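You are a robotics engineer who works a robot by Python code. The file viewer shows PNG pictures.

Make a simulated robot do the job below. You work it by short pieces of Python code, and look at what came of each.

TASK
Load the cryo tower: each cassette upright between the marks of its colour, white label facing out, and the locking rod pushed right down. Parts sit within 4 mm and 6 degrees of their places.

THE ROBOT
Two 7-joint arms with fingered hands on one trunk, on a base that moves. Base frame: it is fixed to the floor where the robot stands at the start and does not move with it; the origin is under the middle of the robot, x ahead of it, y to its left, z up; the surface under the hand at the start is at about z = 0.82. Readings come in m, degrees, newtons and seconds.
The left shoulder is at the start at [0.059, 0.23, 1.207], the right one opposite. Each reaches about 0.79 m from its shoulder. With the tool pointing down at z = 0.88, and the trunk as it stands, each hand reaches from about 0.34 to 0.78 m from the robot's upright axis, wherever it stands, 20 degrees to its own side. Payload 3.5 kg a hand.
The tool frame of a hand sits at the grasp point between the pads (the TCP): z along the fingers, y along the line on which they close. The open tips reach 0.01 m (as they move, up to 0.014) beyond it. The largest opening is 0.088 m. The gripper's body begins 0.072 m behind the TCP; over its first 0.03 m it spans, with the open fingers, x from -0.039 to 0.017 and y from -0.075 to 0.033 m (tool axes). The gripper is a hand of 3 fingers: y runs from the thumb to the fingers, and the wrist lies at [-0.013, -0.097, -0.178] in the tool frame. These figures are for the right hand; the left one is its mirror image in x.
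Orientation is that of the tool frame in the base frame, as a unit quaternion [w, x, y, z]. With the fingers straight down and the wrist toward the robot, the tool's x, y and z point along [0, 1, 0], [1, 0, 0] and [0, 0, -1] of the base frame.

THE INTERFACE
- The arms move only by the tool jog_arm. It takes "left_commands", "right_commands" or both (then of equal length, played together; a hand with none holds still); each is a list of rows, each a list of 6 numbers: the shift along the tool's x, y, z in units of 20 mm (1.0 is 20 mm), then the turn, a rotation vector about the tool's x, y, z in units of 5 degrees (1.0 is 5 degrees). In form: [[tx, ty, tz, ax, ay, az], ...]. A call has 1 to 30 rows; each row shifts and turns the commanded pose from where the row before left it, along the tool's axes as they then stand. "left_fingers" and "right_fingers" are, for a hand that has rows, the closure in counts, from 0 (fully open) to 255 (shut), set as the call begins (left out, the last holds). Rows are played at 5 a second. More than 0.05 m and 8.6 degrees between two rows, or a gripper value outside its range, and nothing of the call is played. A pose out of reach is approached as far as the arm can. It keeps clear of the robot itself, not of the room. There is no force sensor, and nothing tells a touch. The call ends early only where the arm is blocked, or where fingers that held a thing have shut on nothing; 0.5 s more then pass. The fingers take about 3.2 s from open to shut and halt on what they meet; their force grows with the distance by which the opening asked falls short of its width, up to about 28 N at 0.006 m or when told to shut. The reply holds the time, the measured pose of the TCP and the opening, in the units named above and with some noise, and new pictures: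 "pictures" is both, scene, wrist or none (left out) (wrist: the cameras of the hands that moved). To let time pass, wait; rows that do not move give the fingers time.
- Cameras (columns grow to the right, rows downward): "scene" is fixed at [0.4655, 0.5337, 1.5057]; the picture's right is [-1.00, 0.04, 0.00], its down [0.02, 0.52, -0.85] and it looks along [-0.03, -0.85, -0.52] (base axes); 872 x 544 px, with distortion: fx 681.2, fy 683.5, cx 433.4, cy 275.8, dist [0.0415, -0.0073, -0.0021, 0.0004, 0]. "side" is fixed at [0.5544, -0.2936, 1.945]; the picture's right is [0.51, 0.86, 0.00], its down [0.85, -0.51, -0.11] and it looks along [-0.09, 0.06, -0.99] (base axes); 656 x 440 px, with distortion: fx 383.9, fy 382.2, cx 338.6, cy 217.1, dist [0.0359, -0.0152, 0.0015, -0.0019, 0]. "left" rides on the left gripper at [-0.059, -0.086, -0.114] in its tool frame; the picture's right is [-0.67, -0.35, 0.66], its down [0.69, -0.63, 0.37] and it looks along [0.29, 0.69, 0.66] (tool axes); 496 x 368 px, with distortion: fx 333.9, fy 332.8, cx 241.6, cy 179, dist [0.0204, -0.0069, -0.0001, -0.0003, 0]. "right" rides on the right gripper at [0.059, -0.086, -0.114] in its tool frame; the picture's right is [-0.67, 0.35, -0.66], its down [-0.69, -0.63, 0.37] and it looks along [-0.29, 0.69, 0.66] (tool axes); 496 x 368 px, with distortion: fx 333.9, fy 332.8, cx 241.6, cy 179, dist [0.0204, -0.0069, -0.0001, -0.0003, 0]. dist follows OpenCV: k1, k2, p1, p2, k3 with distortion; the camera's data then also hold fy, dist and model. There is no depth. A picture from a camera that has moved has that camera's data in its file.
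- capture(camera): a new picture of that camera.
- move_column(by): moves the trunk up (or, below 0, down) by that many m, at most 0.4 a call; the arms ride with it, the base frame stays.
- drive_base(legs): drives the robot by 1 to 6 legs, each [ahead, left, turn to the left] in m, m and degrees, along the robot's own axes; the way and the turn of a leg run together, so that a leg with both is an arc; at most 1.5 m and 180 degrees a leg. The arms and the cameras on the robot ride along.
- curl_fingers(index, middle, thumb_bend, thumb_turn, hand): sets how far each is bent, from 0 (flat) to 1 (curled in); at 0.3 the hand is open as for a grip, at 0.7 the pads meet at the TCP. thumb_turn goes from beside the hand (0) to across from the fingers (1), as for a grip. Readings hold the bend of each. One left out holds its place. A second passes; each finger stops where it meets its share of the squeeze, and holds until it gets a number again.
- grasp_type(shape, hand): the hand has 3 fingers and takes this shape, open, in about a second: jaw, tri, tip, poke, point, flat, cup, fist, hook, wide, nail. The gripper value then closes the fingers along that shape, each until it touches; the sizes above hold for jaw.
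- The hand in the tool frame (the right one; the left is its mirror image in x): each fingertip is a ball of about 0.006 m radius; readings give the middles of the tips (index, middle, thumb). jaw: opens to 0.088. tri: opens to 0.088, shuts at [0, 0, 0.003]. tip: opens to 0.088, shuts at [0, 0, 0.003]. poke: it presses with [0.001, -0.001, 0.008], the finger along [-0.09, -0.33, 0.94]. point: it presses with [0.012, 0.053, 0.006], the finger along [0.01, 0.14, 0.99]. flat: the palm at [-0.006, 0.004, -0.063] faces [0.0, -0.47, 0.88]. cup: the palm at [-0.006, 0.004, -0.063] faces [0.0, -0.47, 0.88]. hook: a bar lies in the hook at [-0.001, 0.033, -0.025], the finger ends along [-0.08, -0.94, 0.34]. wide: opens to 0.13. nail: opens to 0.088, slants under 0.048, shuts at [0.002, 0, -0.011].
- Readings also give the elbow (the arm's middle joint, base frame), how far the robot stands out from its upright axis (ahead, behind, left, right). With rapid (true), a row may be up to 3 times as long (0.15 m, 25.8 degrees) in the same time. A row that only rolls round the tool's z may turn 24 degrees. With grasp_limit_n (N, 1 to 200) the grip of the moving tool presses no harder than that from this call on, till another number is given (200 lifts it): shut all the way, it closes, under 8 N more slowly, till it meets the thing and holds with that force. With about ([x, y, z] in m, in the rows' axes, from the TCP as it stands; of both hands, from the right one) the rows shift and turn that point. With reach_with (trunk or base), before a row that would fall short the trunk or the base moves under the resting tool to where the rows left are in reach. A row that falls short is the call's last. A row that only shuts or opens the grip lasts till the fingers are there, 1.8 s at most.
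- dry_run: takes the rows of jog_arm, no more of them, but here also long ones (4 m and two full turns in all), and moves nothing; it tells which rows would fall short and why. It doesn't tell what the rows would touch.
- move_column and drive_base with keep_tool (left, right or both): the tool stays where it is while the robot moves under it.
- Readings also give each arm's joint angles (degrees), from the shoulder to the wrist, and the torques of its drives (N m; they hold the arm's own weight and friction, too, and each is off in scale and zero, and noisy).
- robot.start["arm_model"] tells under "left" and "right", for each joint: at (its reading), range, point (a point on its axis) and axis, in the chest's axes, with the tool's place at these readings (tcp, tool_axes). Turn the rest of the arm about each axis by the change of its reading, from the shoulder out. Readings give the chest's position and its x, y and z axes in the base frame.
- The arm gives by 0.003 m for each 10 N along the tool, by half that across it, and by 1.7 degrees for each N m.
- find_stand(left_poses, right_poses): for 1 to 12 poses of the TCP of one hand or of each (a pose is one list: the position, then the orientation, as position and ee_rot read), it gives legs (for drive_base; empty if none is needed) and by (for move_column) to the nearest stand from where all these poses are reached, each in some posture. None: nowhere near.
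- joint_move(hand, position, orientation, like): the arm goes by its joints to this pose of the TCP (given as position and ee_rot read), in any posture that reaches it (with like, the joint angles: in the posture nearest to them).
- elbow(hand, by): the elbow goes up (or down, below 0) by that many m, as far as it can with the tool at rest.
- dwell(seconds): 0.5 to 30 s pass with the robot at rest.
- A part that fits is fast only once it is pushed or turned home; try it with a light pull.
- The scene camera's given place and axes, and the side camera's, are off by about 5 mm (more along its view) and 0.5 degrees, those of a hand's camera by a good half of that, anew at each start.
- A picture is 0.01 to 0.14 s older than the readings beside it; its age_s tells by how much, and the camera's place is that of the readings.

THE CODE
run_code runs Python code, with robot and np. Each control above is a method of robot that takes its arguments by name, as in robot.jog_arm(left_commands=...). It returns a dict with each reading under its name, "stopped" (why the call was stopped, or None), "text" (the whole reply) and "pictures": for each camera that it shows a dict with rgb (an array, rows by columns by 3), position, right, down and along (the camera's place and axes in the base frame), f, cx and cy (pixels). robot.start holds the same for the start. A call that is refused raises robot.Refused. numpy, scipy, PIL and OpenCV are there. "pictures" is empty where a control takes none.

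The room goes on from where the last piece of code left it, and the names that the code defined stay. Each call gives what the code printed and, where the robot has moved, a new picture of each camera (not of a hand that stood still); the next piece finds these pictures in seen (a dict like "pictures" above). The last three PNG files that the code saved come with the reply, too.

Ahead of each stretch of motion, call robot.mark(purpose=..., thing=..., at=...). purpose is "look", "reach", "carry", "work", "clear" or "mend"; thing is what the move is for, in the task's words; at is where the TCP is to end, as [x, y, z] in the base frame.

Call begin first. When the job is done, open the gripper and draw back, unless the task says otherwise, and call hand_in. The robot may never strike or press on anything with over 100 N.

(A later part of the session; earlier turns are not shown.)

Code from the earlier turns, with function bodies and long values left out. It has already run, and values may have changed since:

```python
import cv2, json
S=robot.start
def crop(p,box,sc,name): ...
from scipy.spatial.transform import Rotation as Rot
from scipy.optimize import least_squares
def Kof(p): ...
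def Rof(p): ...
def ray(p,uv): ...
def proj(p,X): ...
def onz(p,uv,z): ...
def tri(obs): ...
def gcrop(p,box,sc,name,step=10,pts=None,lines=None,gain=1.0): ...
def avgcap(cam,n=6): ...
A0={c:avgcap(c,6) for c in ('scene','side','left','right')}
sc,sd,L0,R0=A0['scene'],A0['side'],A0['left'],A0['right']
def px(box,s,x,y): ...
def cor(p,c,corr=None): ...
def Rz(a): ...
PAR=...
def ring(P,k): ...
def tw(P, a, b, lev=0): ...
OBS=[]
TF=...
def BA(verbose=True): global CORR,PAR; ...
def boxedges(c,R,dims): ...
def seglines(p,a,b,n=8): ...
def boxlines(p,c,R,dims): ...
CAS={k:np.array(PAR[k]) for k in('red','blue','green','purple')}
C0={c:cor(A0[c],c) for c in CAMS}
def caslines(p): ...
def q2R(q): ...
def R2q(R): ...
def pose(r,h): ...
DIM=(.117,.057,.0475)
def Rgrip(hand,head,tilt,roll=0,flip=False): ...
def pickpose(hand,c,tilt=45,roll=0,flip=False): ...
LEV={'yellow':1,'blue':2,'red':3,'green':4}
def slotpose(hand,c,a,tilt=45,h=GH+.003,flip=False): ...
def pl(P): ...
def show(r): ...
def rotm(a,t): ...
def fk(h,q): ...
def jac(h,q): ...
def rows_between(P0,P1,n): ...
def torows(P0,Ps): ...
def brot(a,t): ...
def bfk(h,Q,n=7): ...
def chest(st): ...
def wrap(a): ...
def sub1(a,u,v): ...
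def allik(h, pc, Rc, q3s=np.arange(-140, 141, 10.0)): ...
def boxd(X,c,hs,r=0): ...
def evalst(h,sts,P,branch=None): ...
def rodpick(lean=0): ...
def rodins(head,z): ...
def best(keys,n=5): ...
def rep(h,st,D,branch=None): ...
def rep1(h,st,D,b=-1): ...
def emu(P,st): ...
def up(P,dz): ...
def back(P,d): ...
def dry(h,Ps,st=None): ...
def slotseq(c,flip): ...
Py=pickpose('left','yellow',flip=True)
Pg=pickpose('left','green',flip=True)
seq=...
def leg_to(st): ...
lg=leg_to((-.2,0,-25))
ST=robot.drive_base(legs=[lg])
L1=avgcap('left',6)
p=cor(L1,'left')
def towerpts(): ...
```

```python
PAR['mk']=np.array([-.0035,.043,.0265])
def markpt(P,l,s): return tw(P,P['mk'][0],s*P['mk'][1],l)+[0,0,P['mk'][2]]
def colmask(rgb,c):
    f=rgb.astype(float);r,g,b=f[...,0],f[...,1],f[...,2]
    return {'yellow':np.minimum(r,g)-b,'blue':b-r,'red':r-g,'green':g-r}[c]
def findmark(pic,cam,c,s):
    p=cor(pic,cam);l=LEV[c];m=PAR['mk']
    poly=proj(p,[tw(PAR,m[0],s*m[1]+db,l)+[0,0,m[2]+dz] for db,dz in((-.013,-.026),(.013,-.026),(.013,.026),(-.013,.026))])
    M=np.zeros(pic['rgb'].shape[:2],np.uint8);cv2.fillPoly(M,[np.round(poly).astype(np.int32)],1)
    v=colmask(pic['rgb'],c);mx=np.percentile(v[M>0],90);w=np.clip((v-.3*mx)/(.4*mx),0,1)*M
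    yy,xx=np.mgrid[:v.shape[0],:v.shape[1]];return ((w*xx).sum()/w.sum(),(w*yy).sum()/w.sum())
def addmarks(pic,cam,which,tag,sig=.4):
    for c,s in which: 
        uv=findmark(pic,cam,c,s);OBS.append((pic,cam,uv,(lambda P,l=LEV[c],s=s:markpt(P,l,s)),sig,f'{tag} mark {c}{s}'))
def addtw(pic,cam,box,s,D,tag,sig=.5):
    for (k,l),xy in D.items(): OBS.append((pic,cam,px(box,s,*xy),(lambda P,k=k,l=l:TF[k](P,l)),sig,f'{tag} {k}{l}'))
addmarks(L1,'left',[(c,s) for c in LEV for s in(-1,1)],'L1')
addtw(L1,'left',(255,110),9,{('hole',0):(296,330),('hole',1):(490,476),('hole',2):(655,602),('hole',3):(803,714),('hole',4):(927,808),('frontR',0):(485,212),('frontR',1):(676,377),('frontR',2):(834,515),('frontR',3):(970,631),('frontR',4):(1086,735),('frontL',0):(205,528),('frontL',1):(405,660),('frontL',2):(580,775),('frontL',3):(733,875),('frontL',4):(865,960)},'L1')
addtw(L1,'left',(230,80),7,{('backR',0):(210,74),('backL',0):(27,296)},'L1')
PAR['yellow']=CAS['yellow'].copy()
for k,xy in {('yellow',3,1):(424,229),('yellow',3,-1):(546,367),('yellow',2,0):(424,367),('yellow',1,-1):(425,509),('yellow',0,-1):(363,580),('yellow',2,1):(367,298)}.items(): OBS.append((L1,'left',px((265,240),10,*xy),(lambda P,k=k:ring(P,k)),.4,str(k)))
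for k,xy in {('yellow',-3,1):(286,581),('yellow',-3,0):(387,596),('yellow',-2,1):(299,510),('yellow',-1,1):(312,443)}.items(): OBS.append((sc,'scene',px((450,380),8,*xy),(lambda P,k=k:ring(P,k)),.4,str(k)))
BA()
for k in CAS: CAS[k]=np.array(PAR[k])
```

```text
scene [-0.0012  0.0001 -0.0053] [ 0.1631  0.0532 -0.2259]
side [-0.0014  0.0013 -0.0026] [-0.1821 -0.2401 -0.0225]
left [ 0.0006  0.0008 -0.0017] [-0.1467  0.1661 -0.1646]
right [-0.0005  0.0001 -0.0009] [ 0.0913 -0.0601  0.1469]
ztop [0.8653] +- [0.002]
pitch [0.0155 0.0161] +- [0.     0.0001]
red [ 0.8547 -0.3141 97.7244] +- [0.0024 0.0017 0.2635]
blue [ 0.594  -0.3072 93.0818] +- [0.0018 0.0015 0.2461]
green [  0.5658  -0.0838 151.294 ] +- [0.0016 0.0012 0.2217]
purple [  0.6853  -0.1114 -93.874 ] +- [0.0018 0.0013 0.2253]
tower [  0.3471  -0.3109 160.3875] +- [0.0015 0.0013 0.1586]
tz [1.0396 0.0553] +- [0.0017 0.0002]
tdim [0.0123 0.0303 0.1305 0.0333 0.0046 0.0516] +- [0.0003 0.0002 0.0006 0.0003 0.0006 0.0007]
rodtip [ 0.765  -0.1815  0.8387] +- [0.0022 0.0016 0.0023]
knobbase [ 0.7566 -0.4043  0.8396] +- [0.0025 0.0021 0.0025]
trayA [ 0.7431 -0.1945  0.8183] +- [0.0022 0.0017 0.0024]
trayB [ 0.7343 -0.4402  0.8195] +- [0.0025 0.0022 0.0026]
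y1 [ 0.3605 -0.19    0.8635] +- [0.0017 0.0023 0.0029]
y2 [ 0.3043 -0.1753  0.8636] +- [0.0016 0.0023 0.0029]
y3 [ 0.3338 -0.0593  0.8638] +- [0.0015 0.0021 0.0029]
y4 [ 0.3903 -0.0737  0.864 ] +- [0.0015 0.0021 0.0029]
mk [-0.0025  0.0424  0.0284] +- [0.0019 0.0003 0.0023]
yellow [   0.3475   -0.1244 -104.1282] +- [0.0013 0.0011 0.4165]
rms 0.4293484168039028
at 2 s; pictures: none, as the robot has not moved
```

```python
ZT=PAR['ztop'][0]-DIM[2]
def cnt(w): return int(round(255*(1-w/.088)))
def path(P0,Ws,step=.03,ang=7.,blend=.04,minrows=3,ease=True):
    # polyline with rounded corners, sampled with ease in/out
    Ps=[P0]+list(Ws);k=step/np.radians(ang)
    def mix(A,B,s): return A[0]+(B[0]-A[0])*s,A[1]@Rot.from_rotvec(Rot.from_matrix(A[1].T@B[1]).as_rotvec()*s).as_matrix()
    def dist(A,B): return max(np.linalg.norm(A[0]-B[0]),k*Rot.from_matrix(A[1].T@B[1]).magnitude(),1e-9)
    D=[P0]
    for i in range(1,len(Ps)):
        if i<len(Ps)-1:
            bl=blend[i-1] if isinstance(blend,(list,tuple)) else blend
            a=mix(Ps[i],Ps[i-1],min(.5,bl/dist(Ps[i],Ps[i-1])));b=mix(Ps[i],Ps[i+1],min(.5,bl/dist(Ps[i],Ps[i+1])));s0=D[-1]
            D+=[mix(s0,a,s) for s in np.linspace(0,1,11)[1:]]
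            D+=[mix(mix(a,Ps[i],s),mix(Ps[i],b,s),s) for s in np.linspace(0,1,11)[1:]]
        else:
            s0=D[-1];D+=[mix(s0,Ps[i],s) for s in np.linspace(0,1,11)[1:]]
    cum=np.r_[0,np.cumsum([dist(D[i],D[i+1]) for i in range(len(D)-1)])]
    n=minrows
    while True:
        i=np.arange(n);w=np.minimum(1,np.minimum((i+1)/2.5,(n-i)/3.)) if ease else np.ones(n)
        if cum[-1]*w.max()/w.sum()<=step: break
        n+=1
    out=[]
    for s in np.cumsum(w)/w.sum()*cum[-1]:
        j=min(np.searchsorted(cum,s,side='right')-1,len(D)-2);out.append(mix(D[j],D[j+1],min(1,(s-cum[j])/(cum[j+1]-cum[j]))))
    return out
def brief(h,P=None):
    p,R=pose(ST,h);s=f"t={ST['t']} stop={ST['stopped']} p={p} w={ST[h+'_width']} q={ST[h+'_joint angles']} el={ST[h+'_elbow']} base={ST['robot x, y, heading']} chest z={ST['chest position'][2]}"
    if P is not None: s+=f" err mm={np.round((p-P[0])*1000,1)} deg={np.round(np.degrees(Rot.from_matrix(R@P[1].T).as_rotvec()),2)}"
    print(s);print('  tips',ST[h+'_fingertips'],'bend',ST[h+'_bend'],'tq',ST[h+'_joint torques'])
def play(h,Ps,fingers=None,hold=0,**kw):
    global ST
    rows=torows(pose(ST,h),Ps)+[[0.]*6]*hold
    if fingers is not None: kw[h+'_fingers']=fingers
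    assert len(rows)<=30,len(rows)
    ST=robot.jog_arm(**{h+'_commands':rows},**kw);brief(h,Ps[-1] if Ps else None)
    return ST['stopped'] is None
def go(h,Ws,fingers=None,hold=0,check=True,step=.03,ang=7.,blend=.04,minrows=3,ease=True,**kw):
    Ps=path(pose(ST,h),Ws,step,ang,blend,minrows,ease)
    if check:
        t=dry(h,Ps)
        if 'every row' not in t: raise RuntimeError(t)
    return play(h,Ps,fingers,hold,**kw)
def mark(purpose,thing,P): robot.mark(purpose=purpose,thing=thing,at=[float(v) for v in P[0]])
# coarse hand hull (left hand, tool frame): centre, radius
HS=[([0,.05,0],.012),([0,.052,-.028],.02),([0,.025,-.06],.022),([0,-.05,0],.008),([0,-.035,-.04],.014),([0,-.01,-.08],.026),([.012,-.05,-.115],.04),([.013,-.075,-.15],.048),([.013,-.097,-.178],.052),([-.065,-.093,-.122],.026)]
def clear(h,Ps,extra=()):
    best={}
    for i,(p,R) in enumerate(Ps):
        for c,r in list(HS)+list(extra):
            c=np.array(c,float)*([1,1,1] if h=='left' else [-1,1,1]);X=p+R@c
            d={'tower':min(boxd((X-tw(PAR,0,0))@Rz(PAR['tower'][2]),cc,hh) for cc,hh in(([-.059,0,-.11],[.0715,.034,.111]),([-.004,0,-.11],[.002,.052,.111]),([-.08,0,.015],[.04,.004,.02]))),'table':boxd(X,[.6,.5,.4],[.32,1.,ZT-.4]),'wall':.925-X[0],'tray':boxd(X,[.757,-.31,.83],[.026,.133,.02])}
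            for k,v in CAS.items(): d[k]=boxd((X-[v[0],v[1],ZT+DIM[2]/2])@Rz(v[2]),0,np.array(DIM)/2)
            for k in d:
                if k not in best or d[k]-r<best[k][0]: best[k]=(round(float(d[k]-r),3),i,list(map(float,c)))
    return {k:v for k,v in best.items() if v[0]<.04}
Py=pickpose('left','yellow',flip=True);Pp=up(back(Py,.01),.022)
Ws=[up(back(Py,.05),.09),Pp];Ws[0]=(Ws[0][0]+[-.02,.02,0],Ws[0][1])
Ps=path(pose(ST,'left'),Ws,step=.04,blend=.08);print(len(Ps),clear('left',Ps+[Py]))
mark('reach','yellow cassette',Py)
go('left',Ws,step=.04,blend=.08,fingers=cnt(.074))
```

```text
13 {'tower': (0.036, 11, [0.0, 0.025, -0.06]), 'table': (0.021, 13, [0.0, 0.05, 0.0]), 'yellow': (0.002, 13, [0.0, -0.035, -0.04])}
t=5.3 stop=None p=[ 0.3395 -0.1617  0.8788] w=0.0752 q=[99.3, 7.6, -115.5, 60.0, 102.1, -107.7, 110.2] el=[0.1829, -0.0097, 1.1757] base=[-0.1979, 0.0006, -25.2] chest z=1.1785 err mm=[ 0.6 -2.8 -1.6] deg=[-0.06 -0.38 -0.01]
  tips [[-0.0045, 0.0428, 0.0034], [0.0086, 0.0431, 0.003], [-0.0002, -0.0447, 0.0023]] bend [0.37, 0.37, 0.35, 0.98] tq [12.97, 4.74, 3.1, -0.68, -0.11, 0.27, 0.05]
at 5 s; pictures: scene, left, side
```

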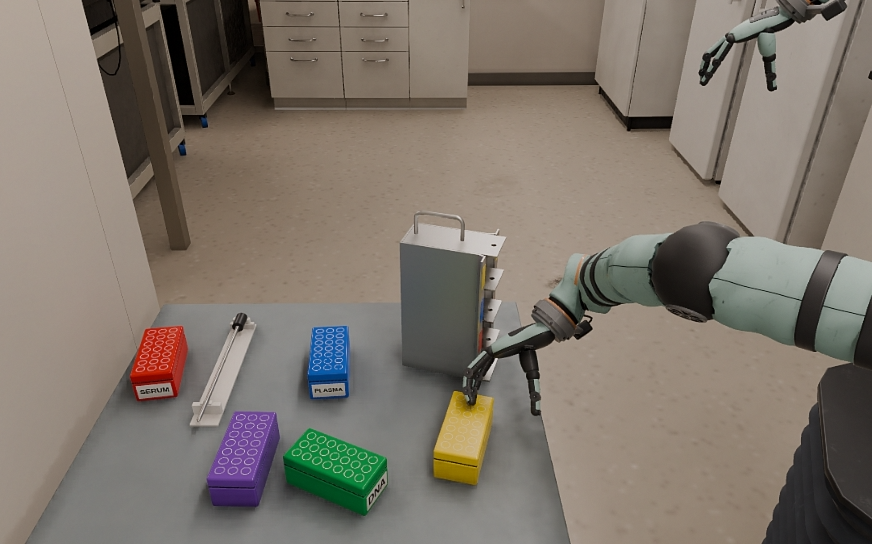

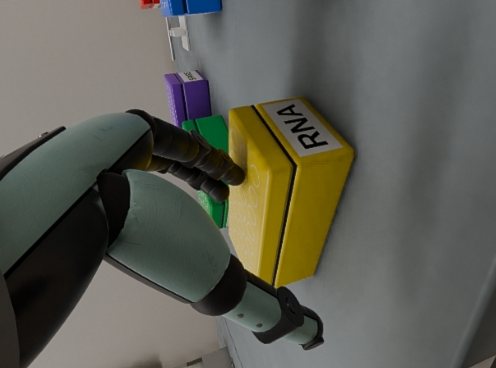

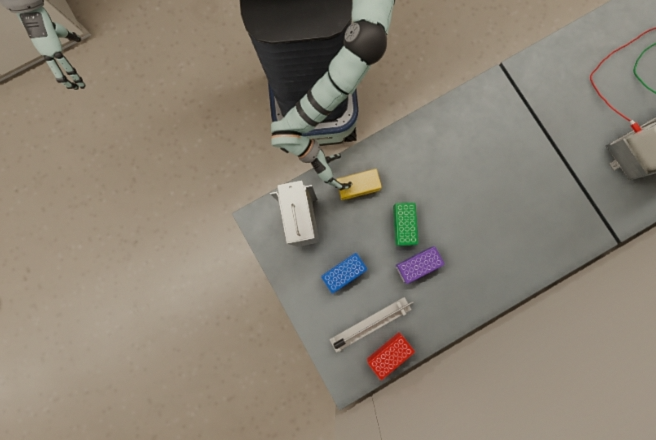

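```python
from scipy.ndimage import map_coordinates
def chroma(rgb,c):
    f=rgb.astype(float);return colmask(rgb,c)/(f.sum(-1)/3+25)
def silpts(p,c,R,dims,r=.002,n=14):
    out=[]
    for k,(a,b,n1,n2) in enumerate(boxedges(c,R,np.array(dims)-2*r)):
        v=p['position']-a
        if (v@n1>r)!=(v@n2>r): out+=[(k,s) for s in np.linspace(.1,.9,n if k<4 else n//2+1)]
    return out
def silproj(p,c,R,dims,ks,r=.002):
    E=boxedges(c,R,np.array(dims)-2*r);X=[];Y=[];Z=[]
    for k,s in ks:
        a,b,n1,n2=E[k];x=a+(b-a)*s;m=np.cross(b-a,x-p['position']);m/=np.linalg.norm(m);m*=np.sign(m@(n1+n2));X.append(x+m*r);Y.append(x+m*(r+.001));Z.append(x+m*r+(b-a)*.01)
    U=proj(p,X);t=proj(p,Z)-U;nn=np.stack([t[:,1],-t[:,0]],1);nn/=np.linalg.norm(nn,axis=1,keepdims=True);nn*=np.sign((nn*(proj(p,Y)-U)).sum(1))[:,None]
    return U,nn
def findedges(p,col,c,R,dims,rng):
    ks=silpts(p,c,R,dims);U,nn=silproj(p,c,R,dims,ks);ch=chroma(p['rgb'],col);raw=colmask(p['rgb'],col);t=np.arange(-rng-3,rng+3.01,.25);out=[];H,W=ch.shape
    for k,u,m in zip(ks,U,nn):
        xy=u+t[:,None]*m
        if xy.min()<1 or xy[:,0].max()>W-2 or xy[:,1].max()>H-2: continue
        v=map_coordinates(ch,xy[:,::-1].T,order=1);g=v[:-8]-v[8:];j=np.argmax(g[8:-8])+12
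        if v[j-10]-v[j+10]<.3 or v[j+10]>.3: continue
        pr=np.stack([map_coordinates(p['rgb'][...,i].astype(float),xy[j-10:j+11,::-1].T,order=1) for i in range(3)],1)
        d=pr[2]-pr[-3];w=np.clip((pr[2:-2]-pr[-3])@d/(d@d),0,1)
        out.append((k,u+m*(t[j-8]+.25*(w.sum()-.5))))
    return out
def fitbox(pics,col,c,R,mode='table',dims=None,rngs=(8,4,2,2),quiet=False):
    dims=np.array(dims or DIM)
    def un(x):
        if mode=='table': return c+[x[0],x[1],0],Rot.from_rotvec([0,0,x[2]*10]).as_matrix()@R,dims
        return c+x[:3],Rot.from_rotvec(x[3:6]*10).as_matrix()@R,dims+(x[6:9] if mode=='dims' else 0)
    x=np.zeros({'table':3,'free':6,'dims':9}[mode])
    for rng in rngs:
        ed=[findedges(p,col,*un(x),rng) for p in pics]
        def res(x):
            r=[]
            for p,e in zip(pics,ed):
                if e: U,nn=silproj(p,*un(x),[k for k,_ in e]);r+=list(((np.array([u for _,u in e])-U)*nn).sum(1))
            return np.r_[r,x*20]
        s=least_squares(res,x,loss='cauchy',f_scale=max(.5,rng/4),x_scale=.001,diff_step=None);x=s.x
    c2,R2,d2=un(x)
    if not quiet: print(col,'n',[len(e) for e in ed],'med',round(float(np.median(np.abs(s.fun))),2),'c',c2,'ypr',np.round(Rot.from_matrix(R2).as_euler('ZYX',degrees=True),2),'dims',d2)
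    return c2,R2,d2,ed
def caspose(k): v=CAS[k];return np.array([v[0],v[1],ZT+DIM[2]/2]),Rz(v[2])
def snap(cams=('scene','side','left'),n=4):
    A={c:avgcap(c,n) for c in cams};return A,{c:cor(A[c],c) for c in cams}
A2,C2=snap()
a=onz(C2['side'],(359,183),.865);print(a);CAS['yellow'][:2]=a[:2]
for k in CAS: print(CAS[k]);fitbox([C2['scene'],C2['side']],k,*caspose(k))
c,R,d,ed=fitbox([C2['scene'],C2['side']],'yellow',*caspose('yellow'))
fitbox([C2['left']],'yellow',c,R,'free')
c,R,d,ed=fitbox([C2['left'],C2['scene'],C2['side']],'yellow',c,R,'dims')
gcrop(C2['left'],(190,70,380,360),4,'a.png',20,pts=[u for _,u in ed[0]],lines=boxlines(C2['left'],c,R,d),gain=1.4)
gcrop(C2['scene'],(420,290,600,495),6,'b.png',20,pts=[u for _,u in ed[1]]+list(proj(C2['scene'],towerpts())),lines=boxlines(C2['scene'],c,R,d),gain=1.3)
print(A2['left']['position'],pose(ST,'left')[0]+pose(ST,'left')[1]@[-0.059,-0.086,-0.114])
```

```text
[ 0.3981 -0.1387  0.865 ]
[ 0.8547 -0.3141 97.7244]
red n [59, 60] med 0.4 c [ 0.8547 -0.3137  0.8415] ypr [96.91  0.    0.  ] dims [0.117  0.057  0.0475]
[ 0.594  -0.3072 93.0818]
blue n [51, 60] med 0.36 c [ 0.5945 -0.3076  0.8415] ypr [92.85  0.    0.  ] dims [0.117  0.057  0.0475]
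[  0.5658  -0.0838 151.294 ]
green n [52, 60] med 0.32 c [ 0.5668 -0.0832  0.8415] ypr [151.45   0.     0.  ] dims [0.117  0.057  0.0475]
[  0.6853  -0.1114 -93.874 ]
Traceback (most recent call last):
  File "code19", line 35, in fitbox
    ed=[findedges(p,col,*un(x),rng) for p in pics]
        ~~~~~~~~~^^^^^^^^^^^^^^^^^^
  File "code19", line 18, in findedges
    ks=silpts(p,c,R,dims);U,nn=silproj(p,c,R,dims,ks);ch=chroma(p['rgb'],col);raw=colmask(p['rgb'],col);t=np.arange(-rng-3,rng+3.01,.25);out=[];H,W=ch.shape
                                                         ~~~~~~^^^^^^^^^^^^^^
  File "code19", line 4, in chroma
    f=rgb.astype(float);return colmask(rgb,c)/(f.sum(-1)/3+25)
                               ~~~~~~~^^^^^^^
  File "code17", line 6, in colmask
    return {'yellow':np.minimum(r,g)-b,'blue':b-r,'red':r-g,'green':g-r}[c]
           ~~~~~~~~~~~~~~~~~~~~~~~~~~~~~~~~~~~~~~~~~~~~~~~~~~~~~~~~~~~~~^^^
KeyError: 'purple'
at 5 s; pictures: none, as the robot has not moved
```

```python
def colmask(rgb,c):
    f=rgb.astype(float);r,g,b=f[...,0],f[...,1],f[...,2]
    return {'yellow':np.minimum(r,g)-b,'blue':b-r,'red':r-g,'green':g-r,'purple':1.5*(b-g)}[c]
for k in ('purple','yellow'): print(CAS[k]);c,R,d,ed=fitbox([C2['scene'],C2['side']],k,*caspose(k))
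fitbox([C2['left']],'yellow',c,R,'free')
c,R,d,ed=fitbox([C2['left'],C2['scene'],C2['side']],'yellow',c,R,'dims')
gcrop(C2['left'],(190,70,380,360),4,'a.png',20,pts=[u for _,u in ed[0]],lines=boxlines(C2['left'],c,R,d),gain=1.4)
gcrop(C2['scene'],(420,290,600,495),6,'b.png',20,pts=[u for _,u in ed[1]]+list(proj(C2['scene'],towerpts())),lines=boxlines(C2['scene'],c,R,d),gain=1.3)
print(A2['left']['position'],pose(ST,'left')[0]+pose(ST,'left')[1]@[-0.059,-0.086,-0.114])
for pp,ss in((A0['left'],S),(A2['left'],ST)):
    p_,R_=pose(ss,'left');print(R_.T@(pp['position']-p_),Rot.from_matrix(R_.T@Rof(pp)).as_rotvec())
```

```text
[  0.6853  -0.1114 -93.874 ]
purple n [60, 60] med 0.33 c [ 0.6853 -0.1101  0.8415] ypr [-94.82   0.     0.  ] dims [0.117  0.057  0.0475]
[   0.3981   -0.1387 -104.1282]
yellow n [56, 25] med 0.28 c [ 0.3966 -0.1384  0.8415] ypr [-106.76    0.      0.  ] dims [0.117  0.057  0.0475]
yellow n [42] med 0.12 c [ 0.393  -0.14    0.8432] ypr [-106.03    0.29    0.54] dims [0.117  0.057  0.0475]
yellow n [41, 56, 25] med 0.11 c [ 0.3966 -0.1374  0.8416] ypr [-106.04    0.22    0.38] dims [0.1196 0.0579 0.0487]
[ 0.2283 -0.2583  0.9179] [ 0.226  -0.2593  0.917 ]
[-0.0582 -0.085  -0.1147] [-0.7267 -0.8178 -2.2834]
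[-0.0573 -0.084  -0.1135] [-0.7229 -0.8185 -2.283 ]
at 5 s; pictures: a.png, b.png
```

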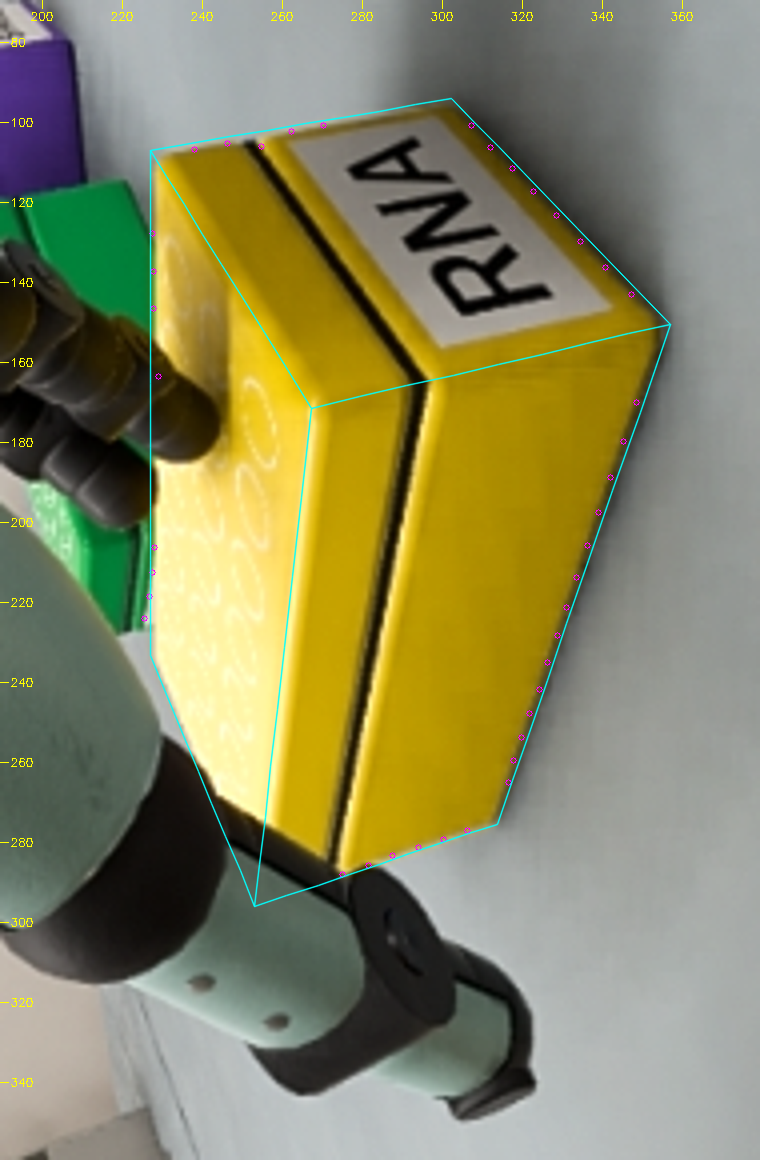

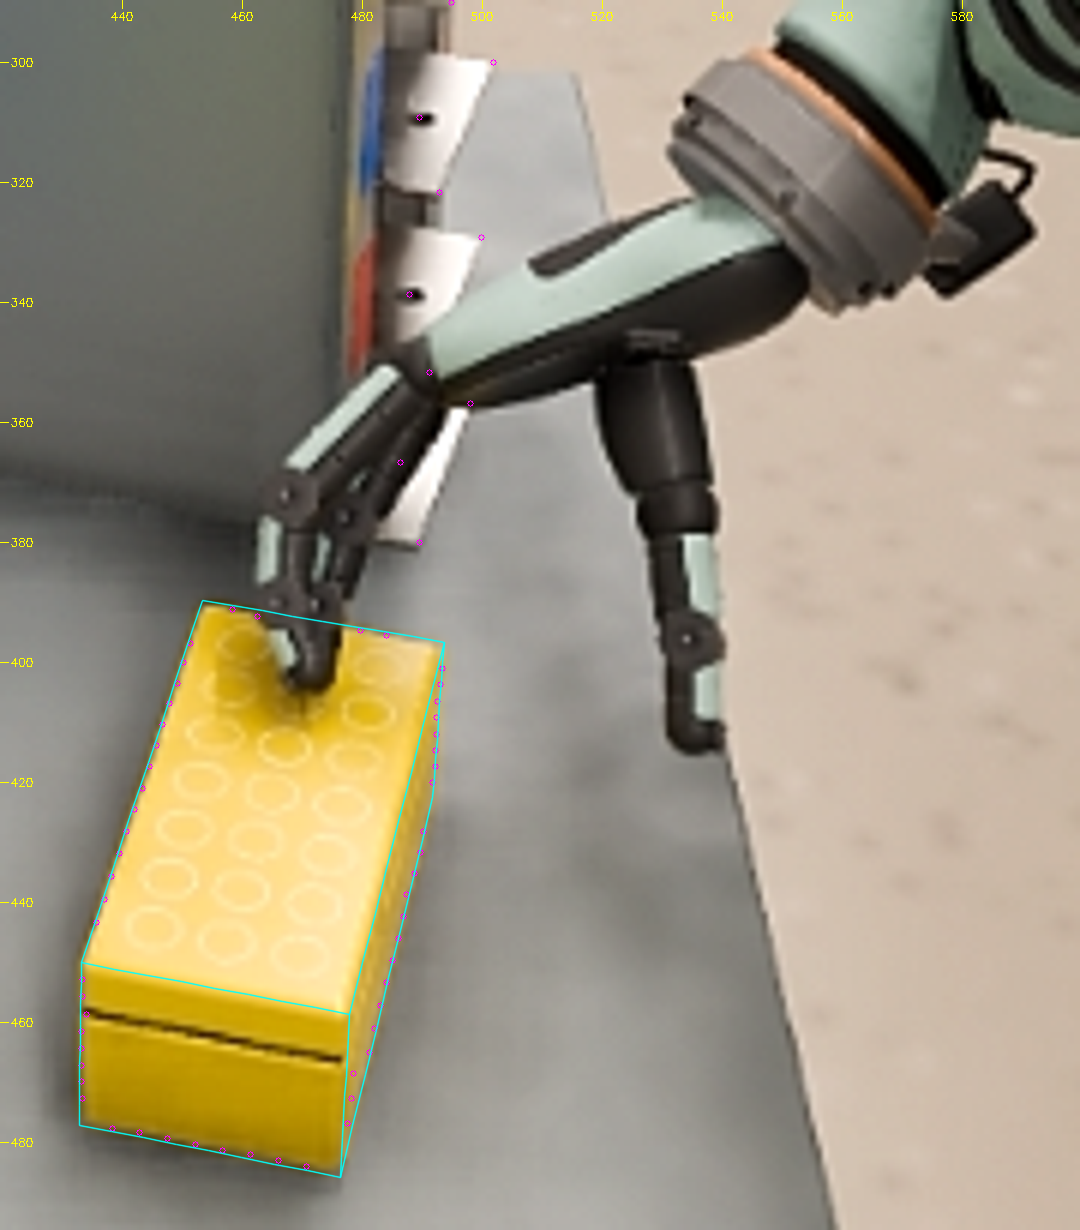

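```python
DIM=(.119,.058,.0485);ZT=.817;GA,GH=DIM[0]/2-.031,DIM[2]-.016
CAS['yellow']=np.array([.3963,-.138,-106.2])
TC={}
for h in('left','right'):
    p_,R_=pose(S,h);pp=S['pictures'][h];TC[h]=(R_.T@(pp['position']-p_),R_.T@Rof(pp));print(TC[h][0])
def picpose(h,pp):
    R=Rof(pp)@TC[h][1].T;return np.array(pp['position'])-R@TC[h][0],R
def sync(h):
    pp=avgcap(h,3);p,R=picpose(h,pp);d=p-pose(ST,h)[0];ST[h+'_position']=list(p);ST[h+'_ee_rot']=R2q(R);print('sync',h,p,'moved',np.round(d*1000,1));return p,R
p,R=sync('left');print('err',(p-Pp[0])*1000,np.degrees(Rot.from_matrix(R@Pp[1].T).as_rotvec()))
Py=pickpose('left','yellow',flip=True)
Ws=[(p+[.008,0,.008],R),up(Py,.036),Py]
Ps=path(pose(ST,'left'),Ws,step=.015,blend=.012);print(len(Ps),clear('left',Ps))
mark('reach','yellow cassette',Py)
go('left',Ws,step=.015,blend=.012)
p,R=sync('left');print('err',(p-Py[0])*1000,np.degrees(Rot.from_matrix(R@Py[1].T).as_rotvec()))
A3,C3=snap()
c,Rc,d,ed=fitbox([C3['left'],C3['scene'],C3['side']],'yellow',*caspose('yellow'),'free');print(Rc.T@(p-c))
```

```text
[-0.0582 -0.085  -0.1147]
[ 0.0581 -0.0859 -0.114 ]
sync left [ 0.3409 -0.1607  0.8782] moved [ 1.4  1.  -0.6]
err [ 2.0073 -1.8111 -2.2044] [-0.1634 -0.2482 -0.067 ]
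8 {'tower': (0.02, 7, [0.012, -0.05, -0.115]), 'table': (0.02, 7, [0.0, 0.05, 0.0]), 'yellow': (-0.0, 7, [0.0, -0.035, -0.04])}
t=7.8 stop=None p=[ 0.3843 -0.1631  0.8524] w=0.076 q=[92.1, 4.4, -114.5, 43.5, 92.5, -98.7, 95.6] el=[0.1775, -0.0102, 1.1327] base=[-0.1979, 0.0006, -25.2] chest z=1.1777 err mm=[-4.   2.3  2.9] deg=[0.22 0.07 0.22]
  tips [[-0.0045, 0.0418, 0.0037], [0.0086, 0.0431, 0.003], [-0.0002, -0.0447, 0.0023]] bend [0.36, 0.37, 0.35, 0.98] tq [14.51, 4.66, 2.53, -1.56, -0.22, -0.24, -0.02]
sync left [ 0.3859 -0.162   0.8506] moved [ 1.6  1.1 -1.8]
err [-2.484   3.3976  1.1075] [0.2311 0.2581 0.2371]
yellow n [36, 60, 17] med 0.26 c [ 0.3964 -0.1371  0.8416] ypr [-106.25   -0.04    0.2 ] dims [0.119  0.058  0.0485]
[ 0.0269 -0.0031  0.009 ]
at 8 s; pictures: scene, left, side
```

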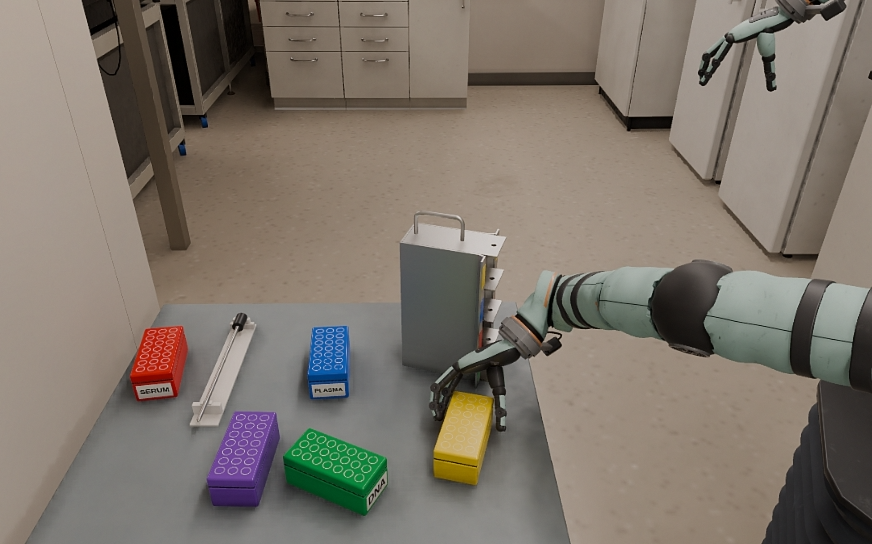

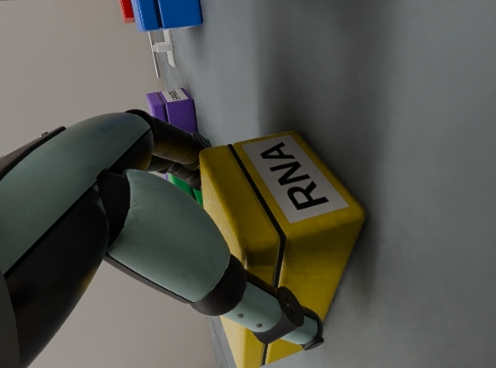

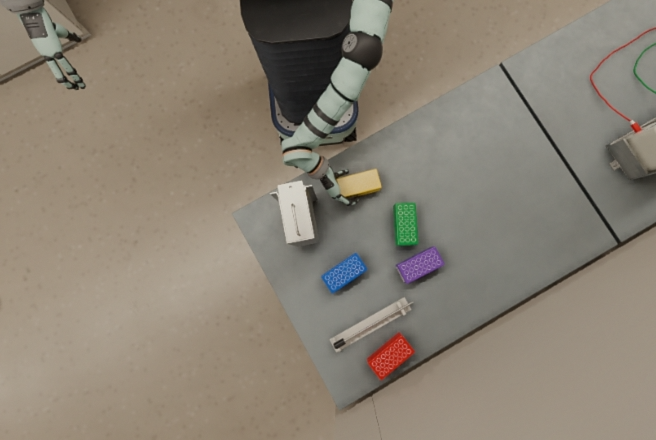

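```python
CMD={'left':(Py[0]+np.array([-.002,.0018,.0022]),Rot.from_rotvec(np.radians([.16,.25,.07])).as_matrix()@Py[1]),'right':pose(ST,'right')}
def perr(P,Q): return f"{np.round((P[0]-Q[0])*1000,1)} mm {np.round(np.degrees(Rot.from_matrix(P[1]@Q[1].T).as_rotvec()),2)} deg"
def play(h,Ps,fingers=None,hold=0,**kw):
    global ST
    rows=torows(CMD[h],Ps)+[[0.]*6]*hold
    if fingers is not None: kw[h+'_fingers']=fingers
    assert len(rows)<=30,len(rows)
    ST=robot.jog_arm(**{h+'_commands':rows},**kw)
    if Ps: CMD[h]=Ps[-1]
    brief(h,CMD[h]);P=sync(h);print('  settled err',perr(P,CMD[h]))
    if ST['stopped'] is not None: CMD[h]=P;print(ST['text'])
    return ST['stopped'] is None
def dry(h,Ps,st=None):
    if st is not None: Ps=[emu(P,st) for P in Ps]
    r=robot.dry_run(**{h+'_commands':torows(CMD[h],Ps)});return r['text'].split('\n')[0]
def go(h,Ws,fingers=None,hold=0,check=True,step=.03,ang=7.,blend=.04,minrows=3,ease=True,**kw):
    Ps=path(CMD[h],Ws,step,ang,blend,minrows,ease)
    if check:
        t=dry(h,Ps)
        if 'every row' not in t: raise RuntimeError(t)
    return play(h,Ps,fingers,hold,**kw)
Pq=(Py[0]+[.0012,.0003,.001],Py[1])
play('left',[Pq],fingers=255,hold=5)
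A3,C3=snap()
c,Rc,d,ed=fitbox([C3['left'],C3['scene'],C3['side']],'yellow',*caspose('yellow'),'free');p,R=pose(ST,'left');print(Rc.T@(p-c))
HELD=(R.T@(c-p),R.T@Rc)
```

```text
t=9.4 stop=None p=[ 0.3898 -0.1645  0.8505] w=0.0509 q=[91.5, 3.5, -114.3, 40.9, 92.0, -97.8, 93.8] el=[0.1725, -0.0169, 1.1306] base=[-0.1979, 0.0006, -25.2] chest z=1.1777 err mm=[0.3 0.6 0. ] deg=[0.27 0.11 0.34]
  tips [[-0.0056, 0.0316, 0.0033], [0.0082, 0.0308, 0.0035], [0.0, -0.0344, 0.0031]] bend [0.48, 0.47, 0.46, 0.99] tq [14.35, 3.93, 2.58, -1.81, -0.34, -0.2, 0.02]
sync left [ 0.3883 -0.164   0.8508] moved [-1.5  0.5  0.3]
  settled err [-1.3  1.1  0.3] mm [0.29 0.32 0.32] deg
yellow n [38, 60, 23] med 0.38 c [ 0.3971 -0.1375  0.8414] ypr [-105.27   -0.59    0.11] dims [0.119  0.058  0.0485]
[ 0.0279 -0.0015  0.0091]
at 9 s; pictures: scene, left, side
```

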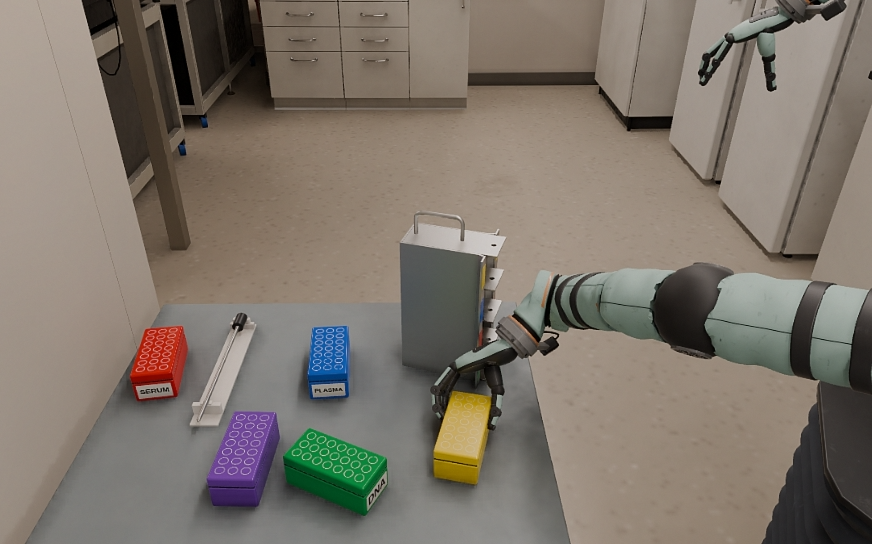

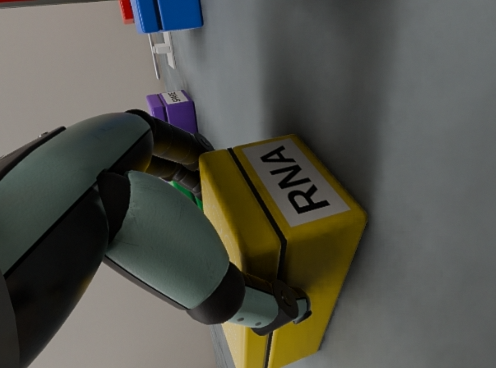

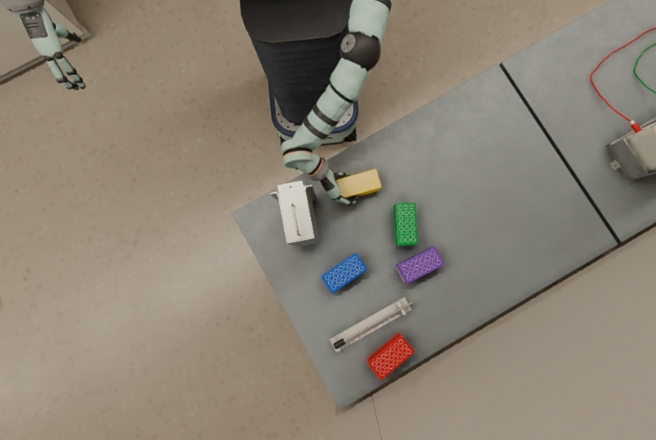

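```python
def casslot(c,lead,dz=.0025,b=0):  # lead: leading face's distance outward from the rod holes
    return tw(PAR,lead+DIM[0]/2,b,LEV[c])+[0,0,DIM[2]/2+dz],Rz(PAR['tower'][2])
def toolfor(Cp): R=Cp[1]@HELD[1].T;return Cp[0]-R@HELD[0],R
def casof(P): return P[0]+P[1]@HELD[0],P[1]@HELD[1]
def heldpts(): return [(HELD[0]+HELD[1]@(np.array([i,j,k])*DIM/2),0) for i in(-1,0,1) for j in(-1,1) for k in(-1,1)]
def intower(Cp,c):
    Rt=Rz(PAR['tower'][2]);o=tw(PAR,0,0,LEV[c])
    f=Rt.T@(Cp[0]+Cp[1]@[-DIM[0]/2,0,-DIM[2]/2]-o);r=Rt.T@(Cp[0]+Cp[1]@[DIM[0]/2,0,-DIM[2]/2]-o)
    print('  lead(a,b,z) mm',np.round(f*1000,1),'label end',np.round(r*1000,1),'ypr',np.round(Rot.from_matrix(Rt.T@Cp[1]).as_euler('ZYX',degrees=True),2))
CAS.pop('yellow')
Pre=toolfor(casslot('yellow',.024));P0_=CMD['left']
Ws=[(P0_[0]+[-.01,.005,.05],P0_[1]),(np.array([.25,-.2,1.005]),Rz(35)@Pre[1]),Pre]
Ps=path(CMD['left'],Ws,step=.03,ang=8,blend=[.025,.08]);print(len(Ps),clear('left',Ps,heldpts()))
mark('carry','yellow cassette',toolfor(casslot('yellow',-.066)))
go('left',Ws,step=.03,ang=8,blend=[.025,.08])
A4,C4=snap();Cp=casof(pose(ST,'left'));intower(Cp,'yellow')
for cams in(['left'],['scene','side'],['left','scene','side']):
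    c,Rc,d,ed=fitbox([C4[k] for k in cams],'yellow',*Cp,'free');intower((c,Rc),'yellow')
gcrop(C4['left'],(150,0,496,368),3,'a.png',20,pts=list(proj(C4['left'],towerpts())),lines=boxlines(C4['left'],c,Rc,d),gain=1.4)
gcrop(C4['scene'],(460,200,660,340),6,'b.png',20,pts=list(proj(C4['scene'],towerpts())),lines=boxlines(C4['scene'],c,Rc,d),gain=1.2)
```

```text
16 {'tower': (0.011, 14, [0.03750883102315304, 0.02991141590197304, 0.08590711474103249]), 'table': (0.01, 0, [0.036719442628611786, -0.028083154256196917, 0.08582527262676702])}
t=13.2 stop=None p=[ 0.2424 -0.273   1.0225] w=0.0446 q=[113.2, 37.3, -104.5, 109.0, 43.8, -45.1, 48.6] el=[0.231, 0.1018, 1.291] base=[-0.1979, 0.0006, -25.2] chest z=1.1775 err mm=[-0.3 -1.   2.4] deg=[0.09 0.06 0.2 ]
  tips [[-0.0045, 0.0302, 0.0035], [0.0082, 0.0308, 0.0035], [0.0009, -0.0336, 0.0016]] bend [0.48, 0.48, 0.55, 1.0] tq [13.07, 4.63, 4.88, -0.89, -0.23, 0.03, 0.06]
sync left [ 0.2438 -0.2711  1.0229] moved [1.4 1.9 0.4]
  settled err [1.1 0.9 2.8] mm [ 0.01 -0.14  0.18] deg
  lead(a,b,z) mm [23.2 -1.5  5.5] label end [142.2  -1.2   5.3] ypr [ 0.18  0.13 -0.05]
yellow n [33] med 0.11 c [ 0.2679 -0.2761  1.018 ] ypr [162.62   1.2   -2.25] dims [0.119  0.058  0.0485]
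  lead(a,b,z) mm [26.3 -9.5 10.7] label end [145.2  -4.8   8.2] ypr [ 2.23  1.2  -2.25]
yellow n [34, 17] med 0.12 c [ 0.2699 -0.2797  1.0117] ypr [159.3   -2.08  -5.52] dims [0.119  0.058  0.0485]
  lead(a,b,z) mm [24.6 -4.7  1.1] label end [143.5  -6.9   5.4] ypr [-1.09 -2.08 -5.52]
yellow n [33, 34, 17] med 0.24 c [ 0.2695 -0.2812  1.013 ] ypr [159.82  -2.27  -0.28] dims [0.119  0.058  0.0485]
  lead(a,b,z) mm [24.6 -1.4  2.1] label end [143.5  -2.6   6.8] ypr [-0.57 -2.27 -0.28]
at 13 s; pictures: scene, left, side, a.png, b.png
```

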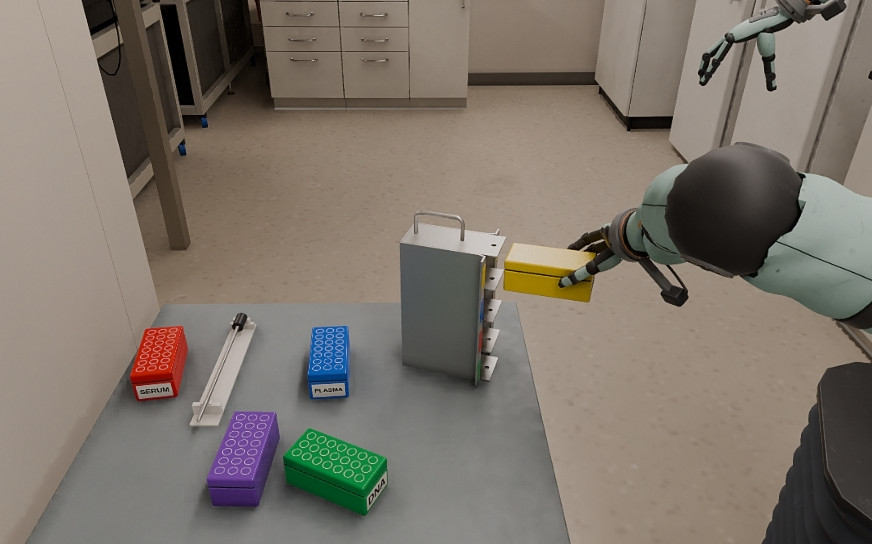

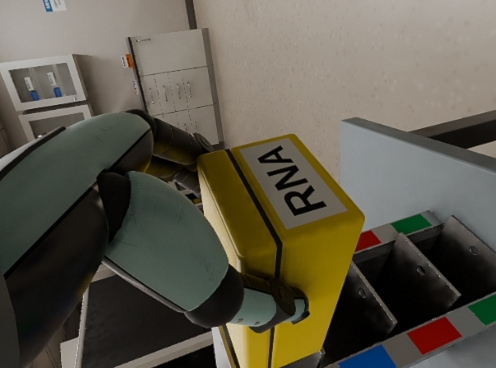

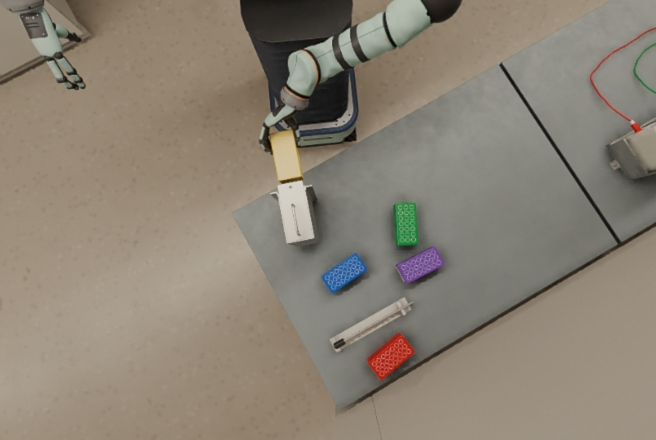

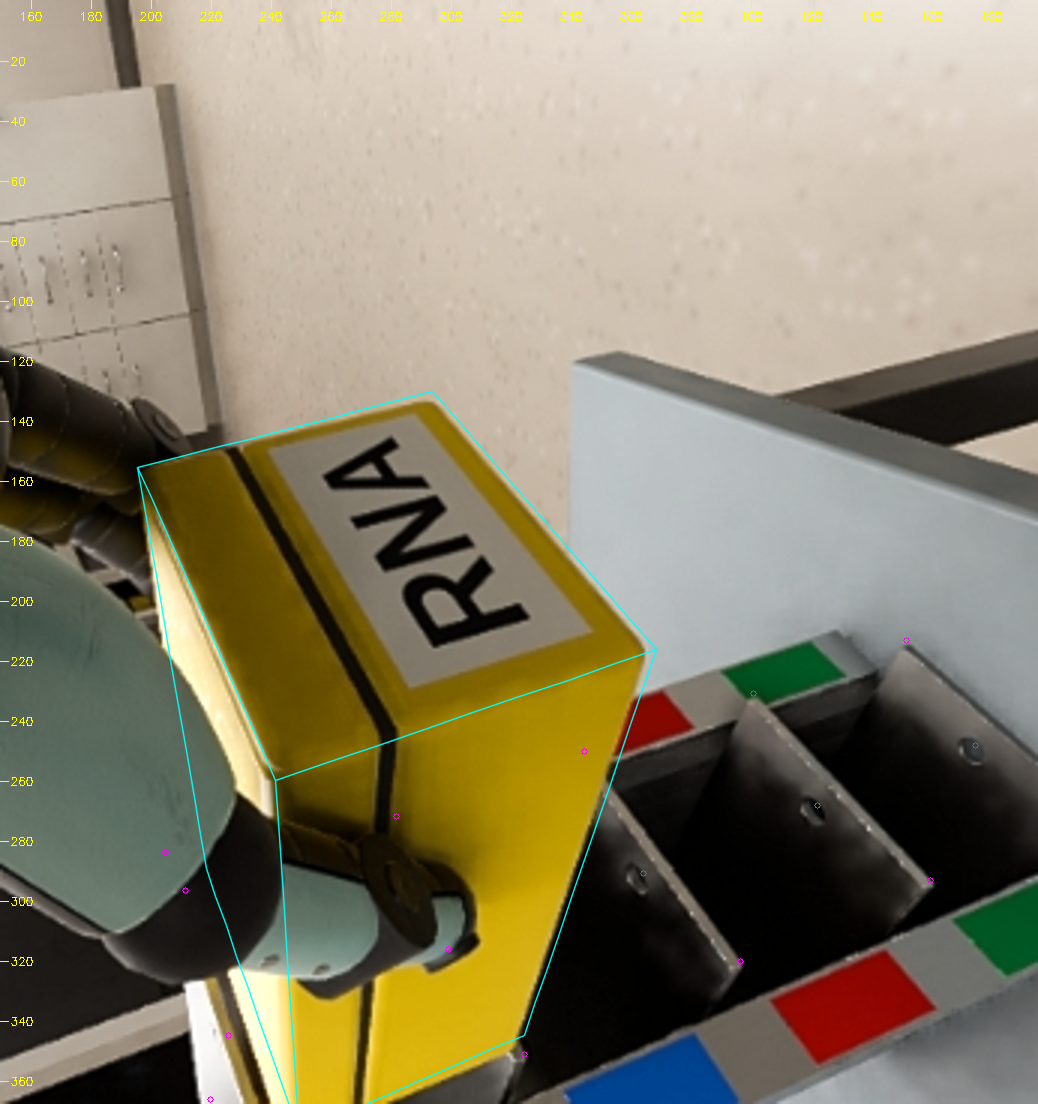

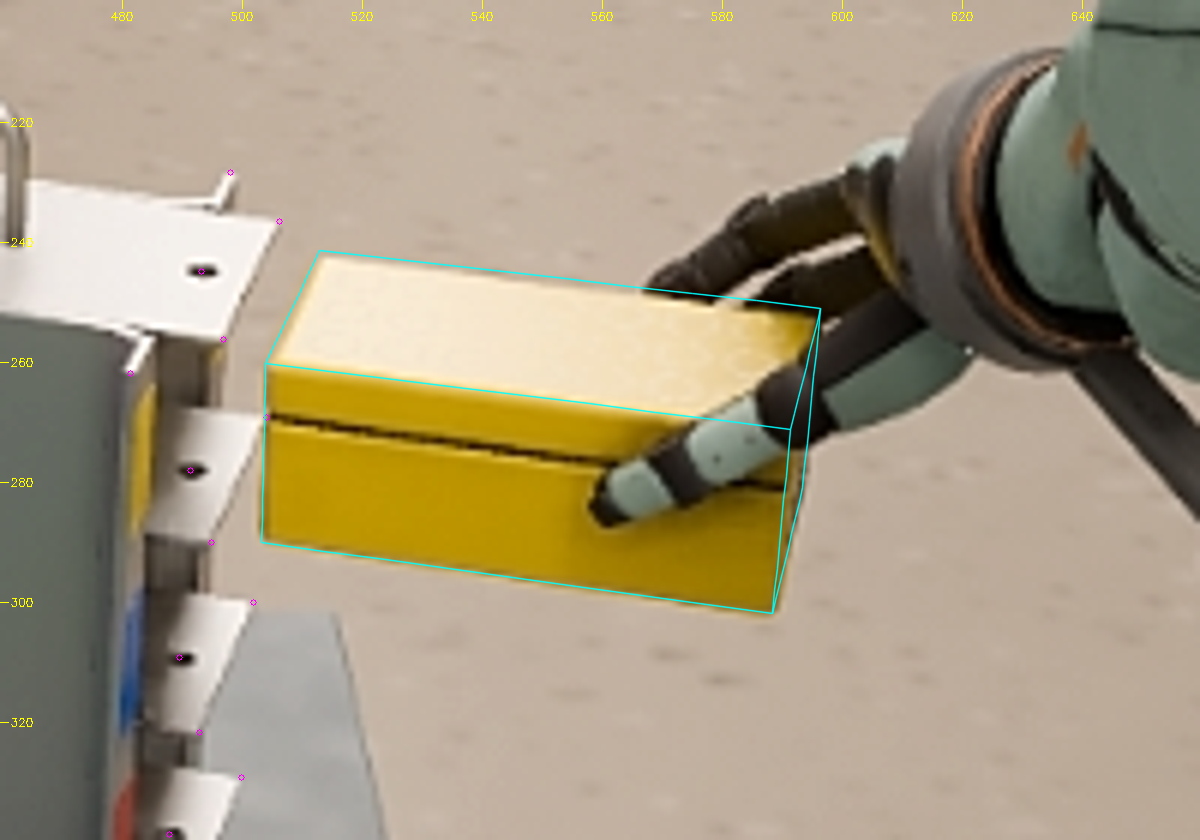

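```python
gcrop(C4['left'],(320,195,496,368),6,'a.png',20,gain=1.8)
gcrop(C4['side'],(255,115,325,205),11,'b.png',10,pts=list(proj(C4['side'],[TF[k](PAR) for k in TF])),lines=boxlines(C4['side'],c,Rc,d))
# label and seam geometry from the close view
def onplane(p,uv,x0,n):
    o,d=ray(p,uv);return o+d*((x0-o)@n)/(d@n)
for xy in [(267,449),(414,412),(594,631),(409,689),(232,448),(388,735)]:
    print(Rc.T@(onplane(C4['left'],px((150,0),3,*xy),c+Rc[:,0]*DIM[0]/2,Rc[:,0])-c))
c2,R2=np.array([0.3966,-0.1374,0.8416]),Rz(-106.04)
for xy in [(287,141),(437,115),(613,308),(442,348),(248,143),(421,385)]:
    print(R2.T@(onplane(C2['left'],px((190,70),4,*xy),c2+R2[:,0]*.0598,R2[:,0])-c2))
```

```text
[0.0595 0.0255 0.0051]
[ 0.0595  0.0251 -0.0192]
[ 0.0595 -0.0238 -0.0192]
[ 0.0595 -0.0233  0.0055]
[0.0595 0.0278 0.0098]
[ 0.0595 -0.0282  0.0105]
[0.0598 0.0252 0.0044]
[ 0.0598  0.0252 -0.02  ]
[ 0.0598 -0.0239 -0.0196]
[ 0.0598 -0.0242  0.0046]
[0.0598 0.0264 0.0101]
[ 0.0598 -0.0295  0.0101]
at 13 s; pictures: a.png, b.png
```

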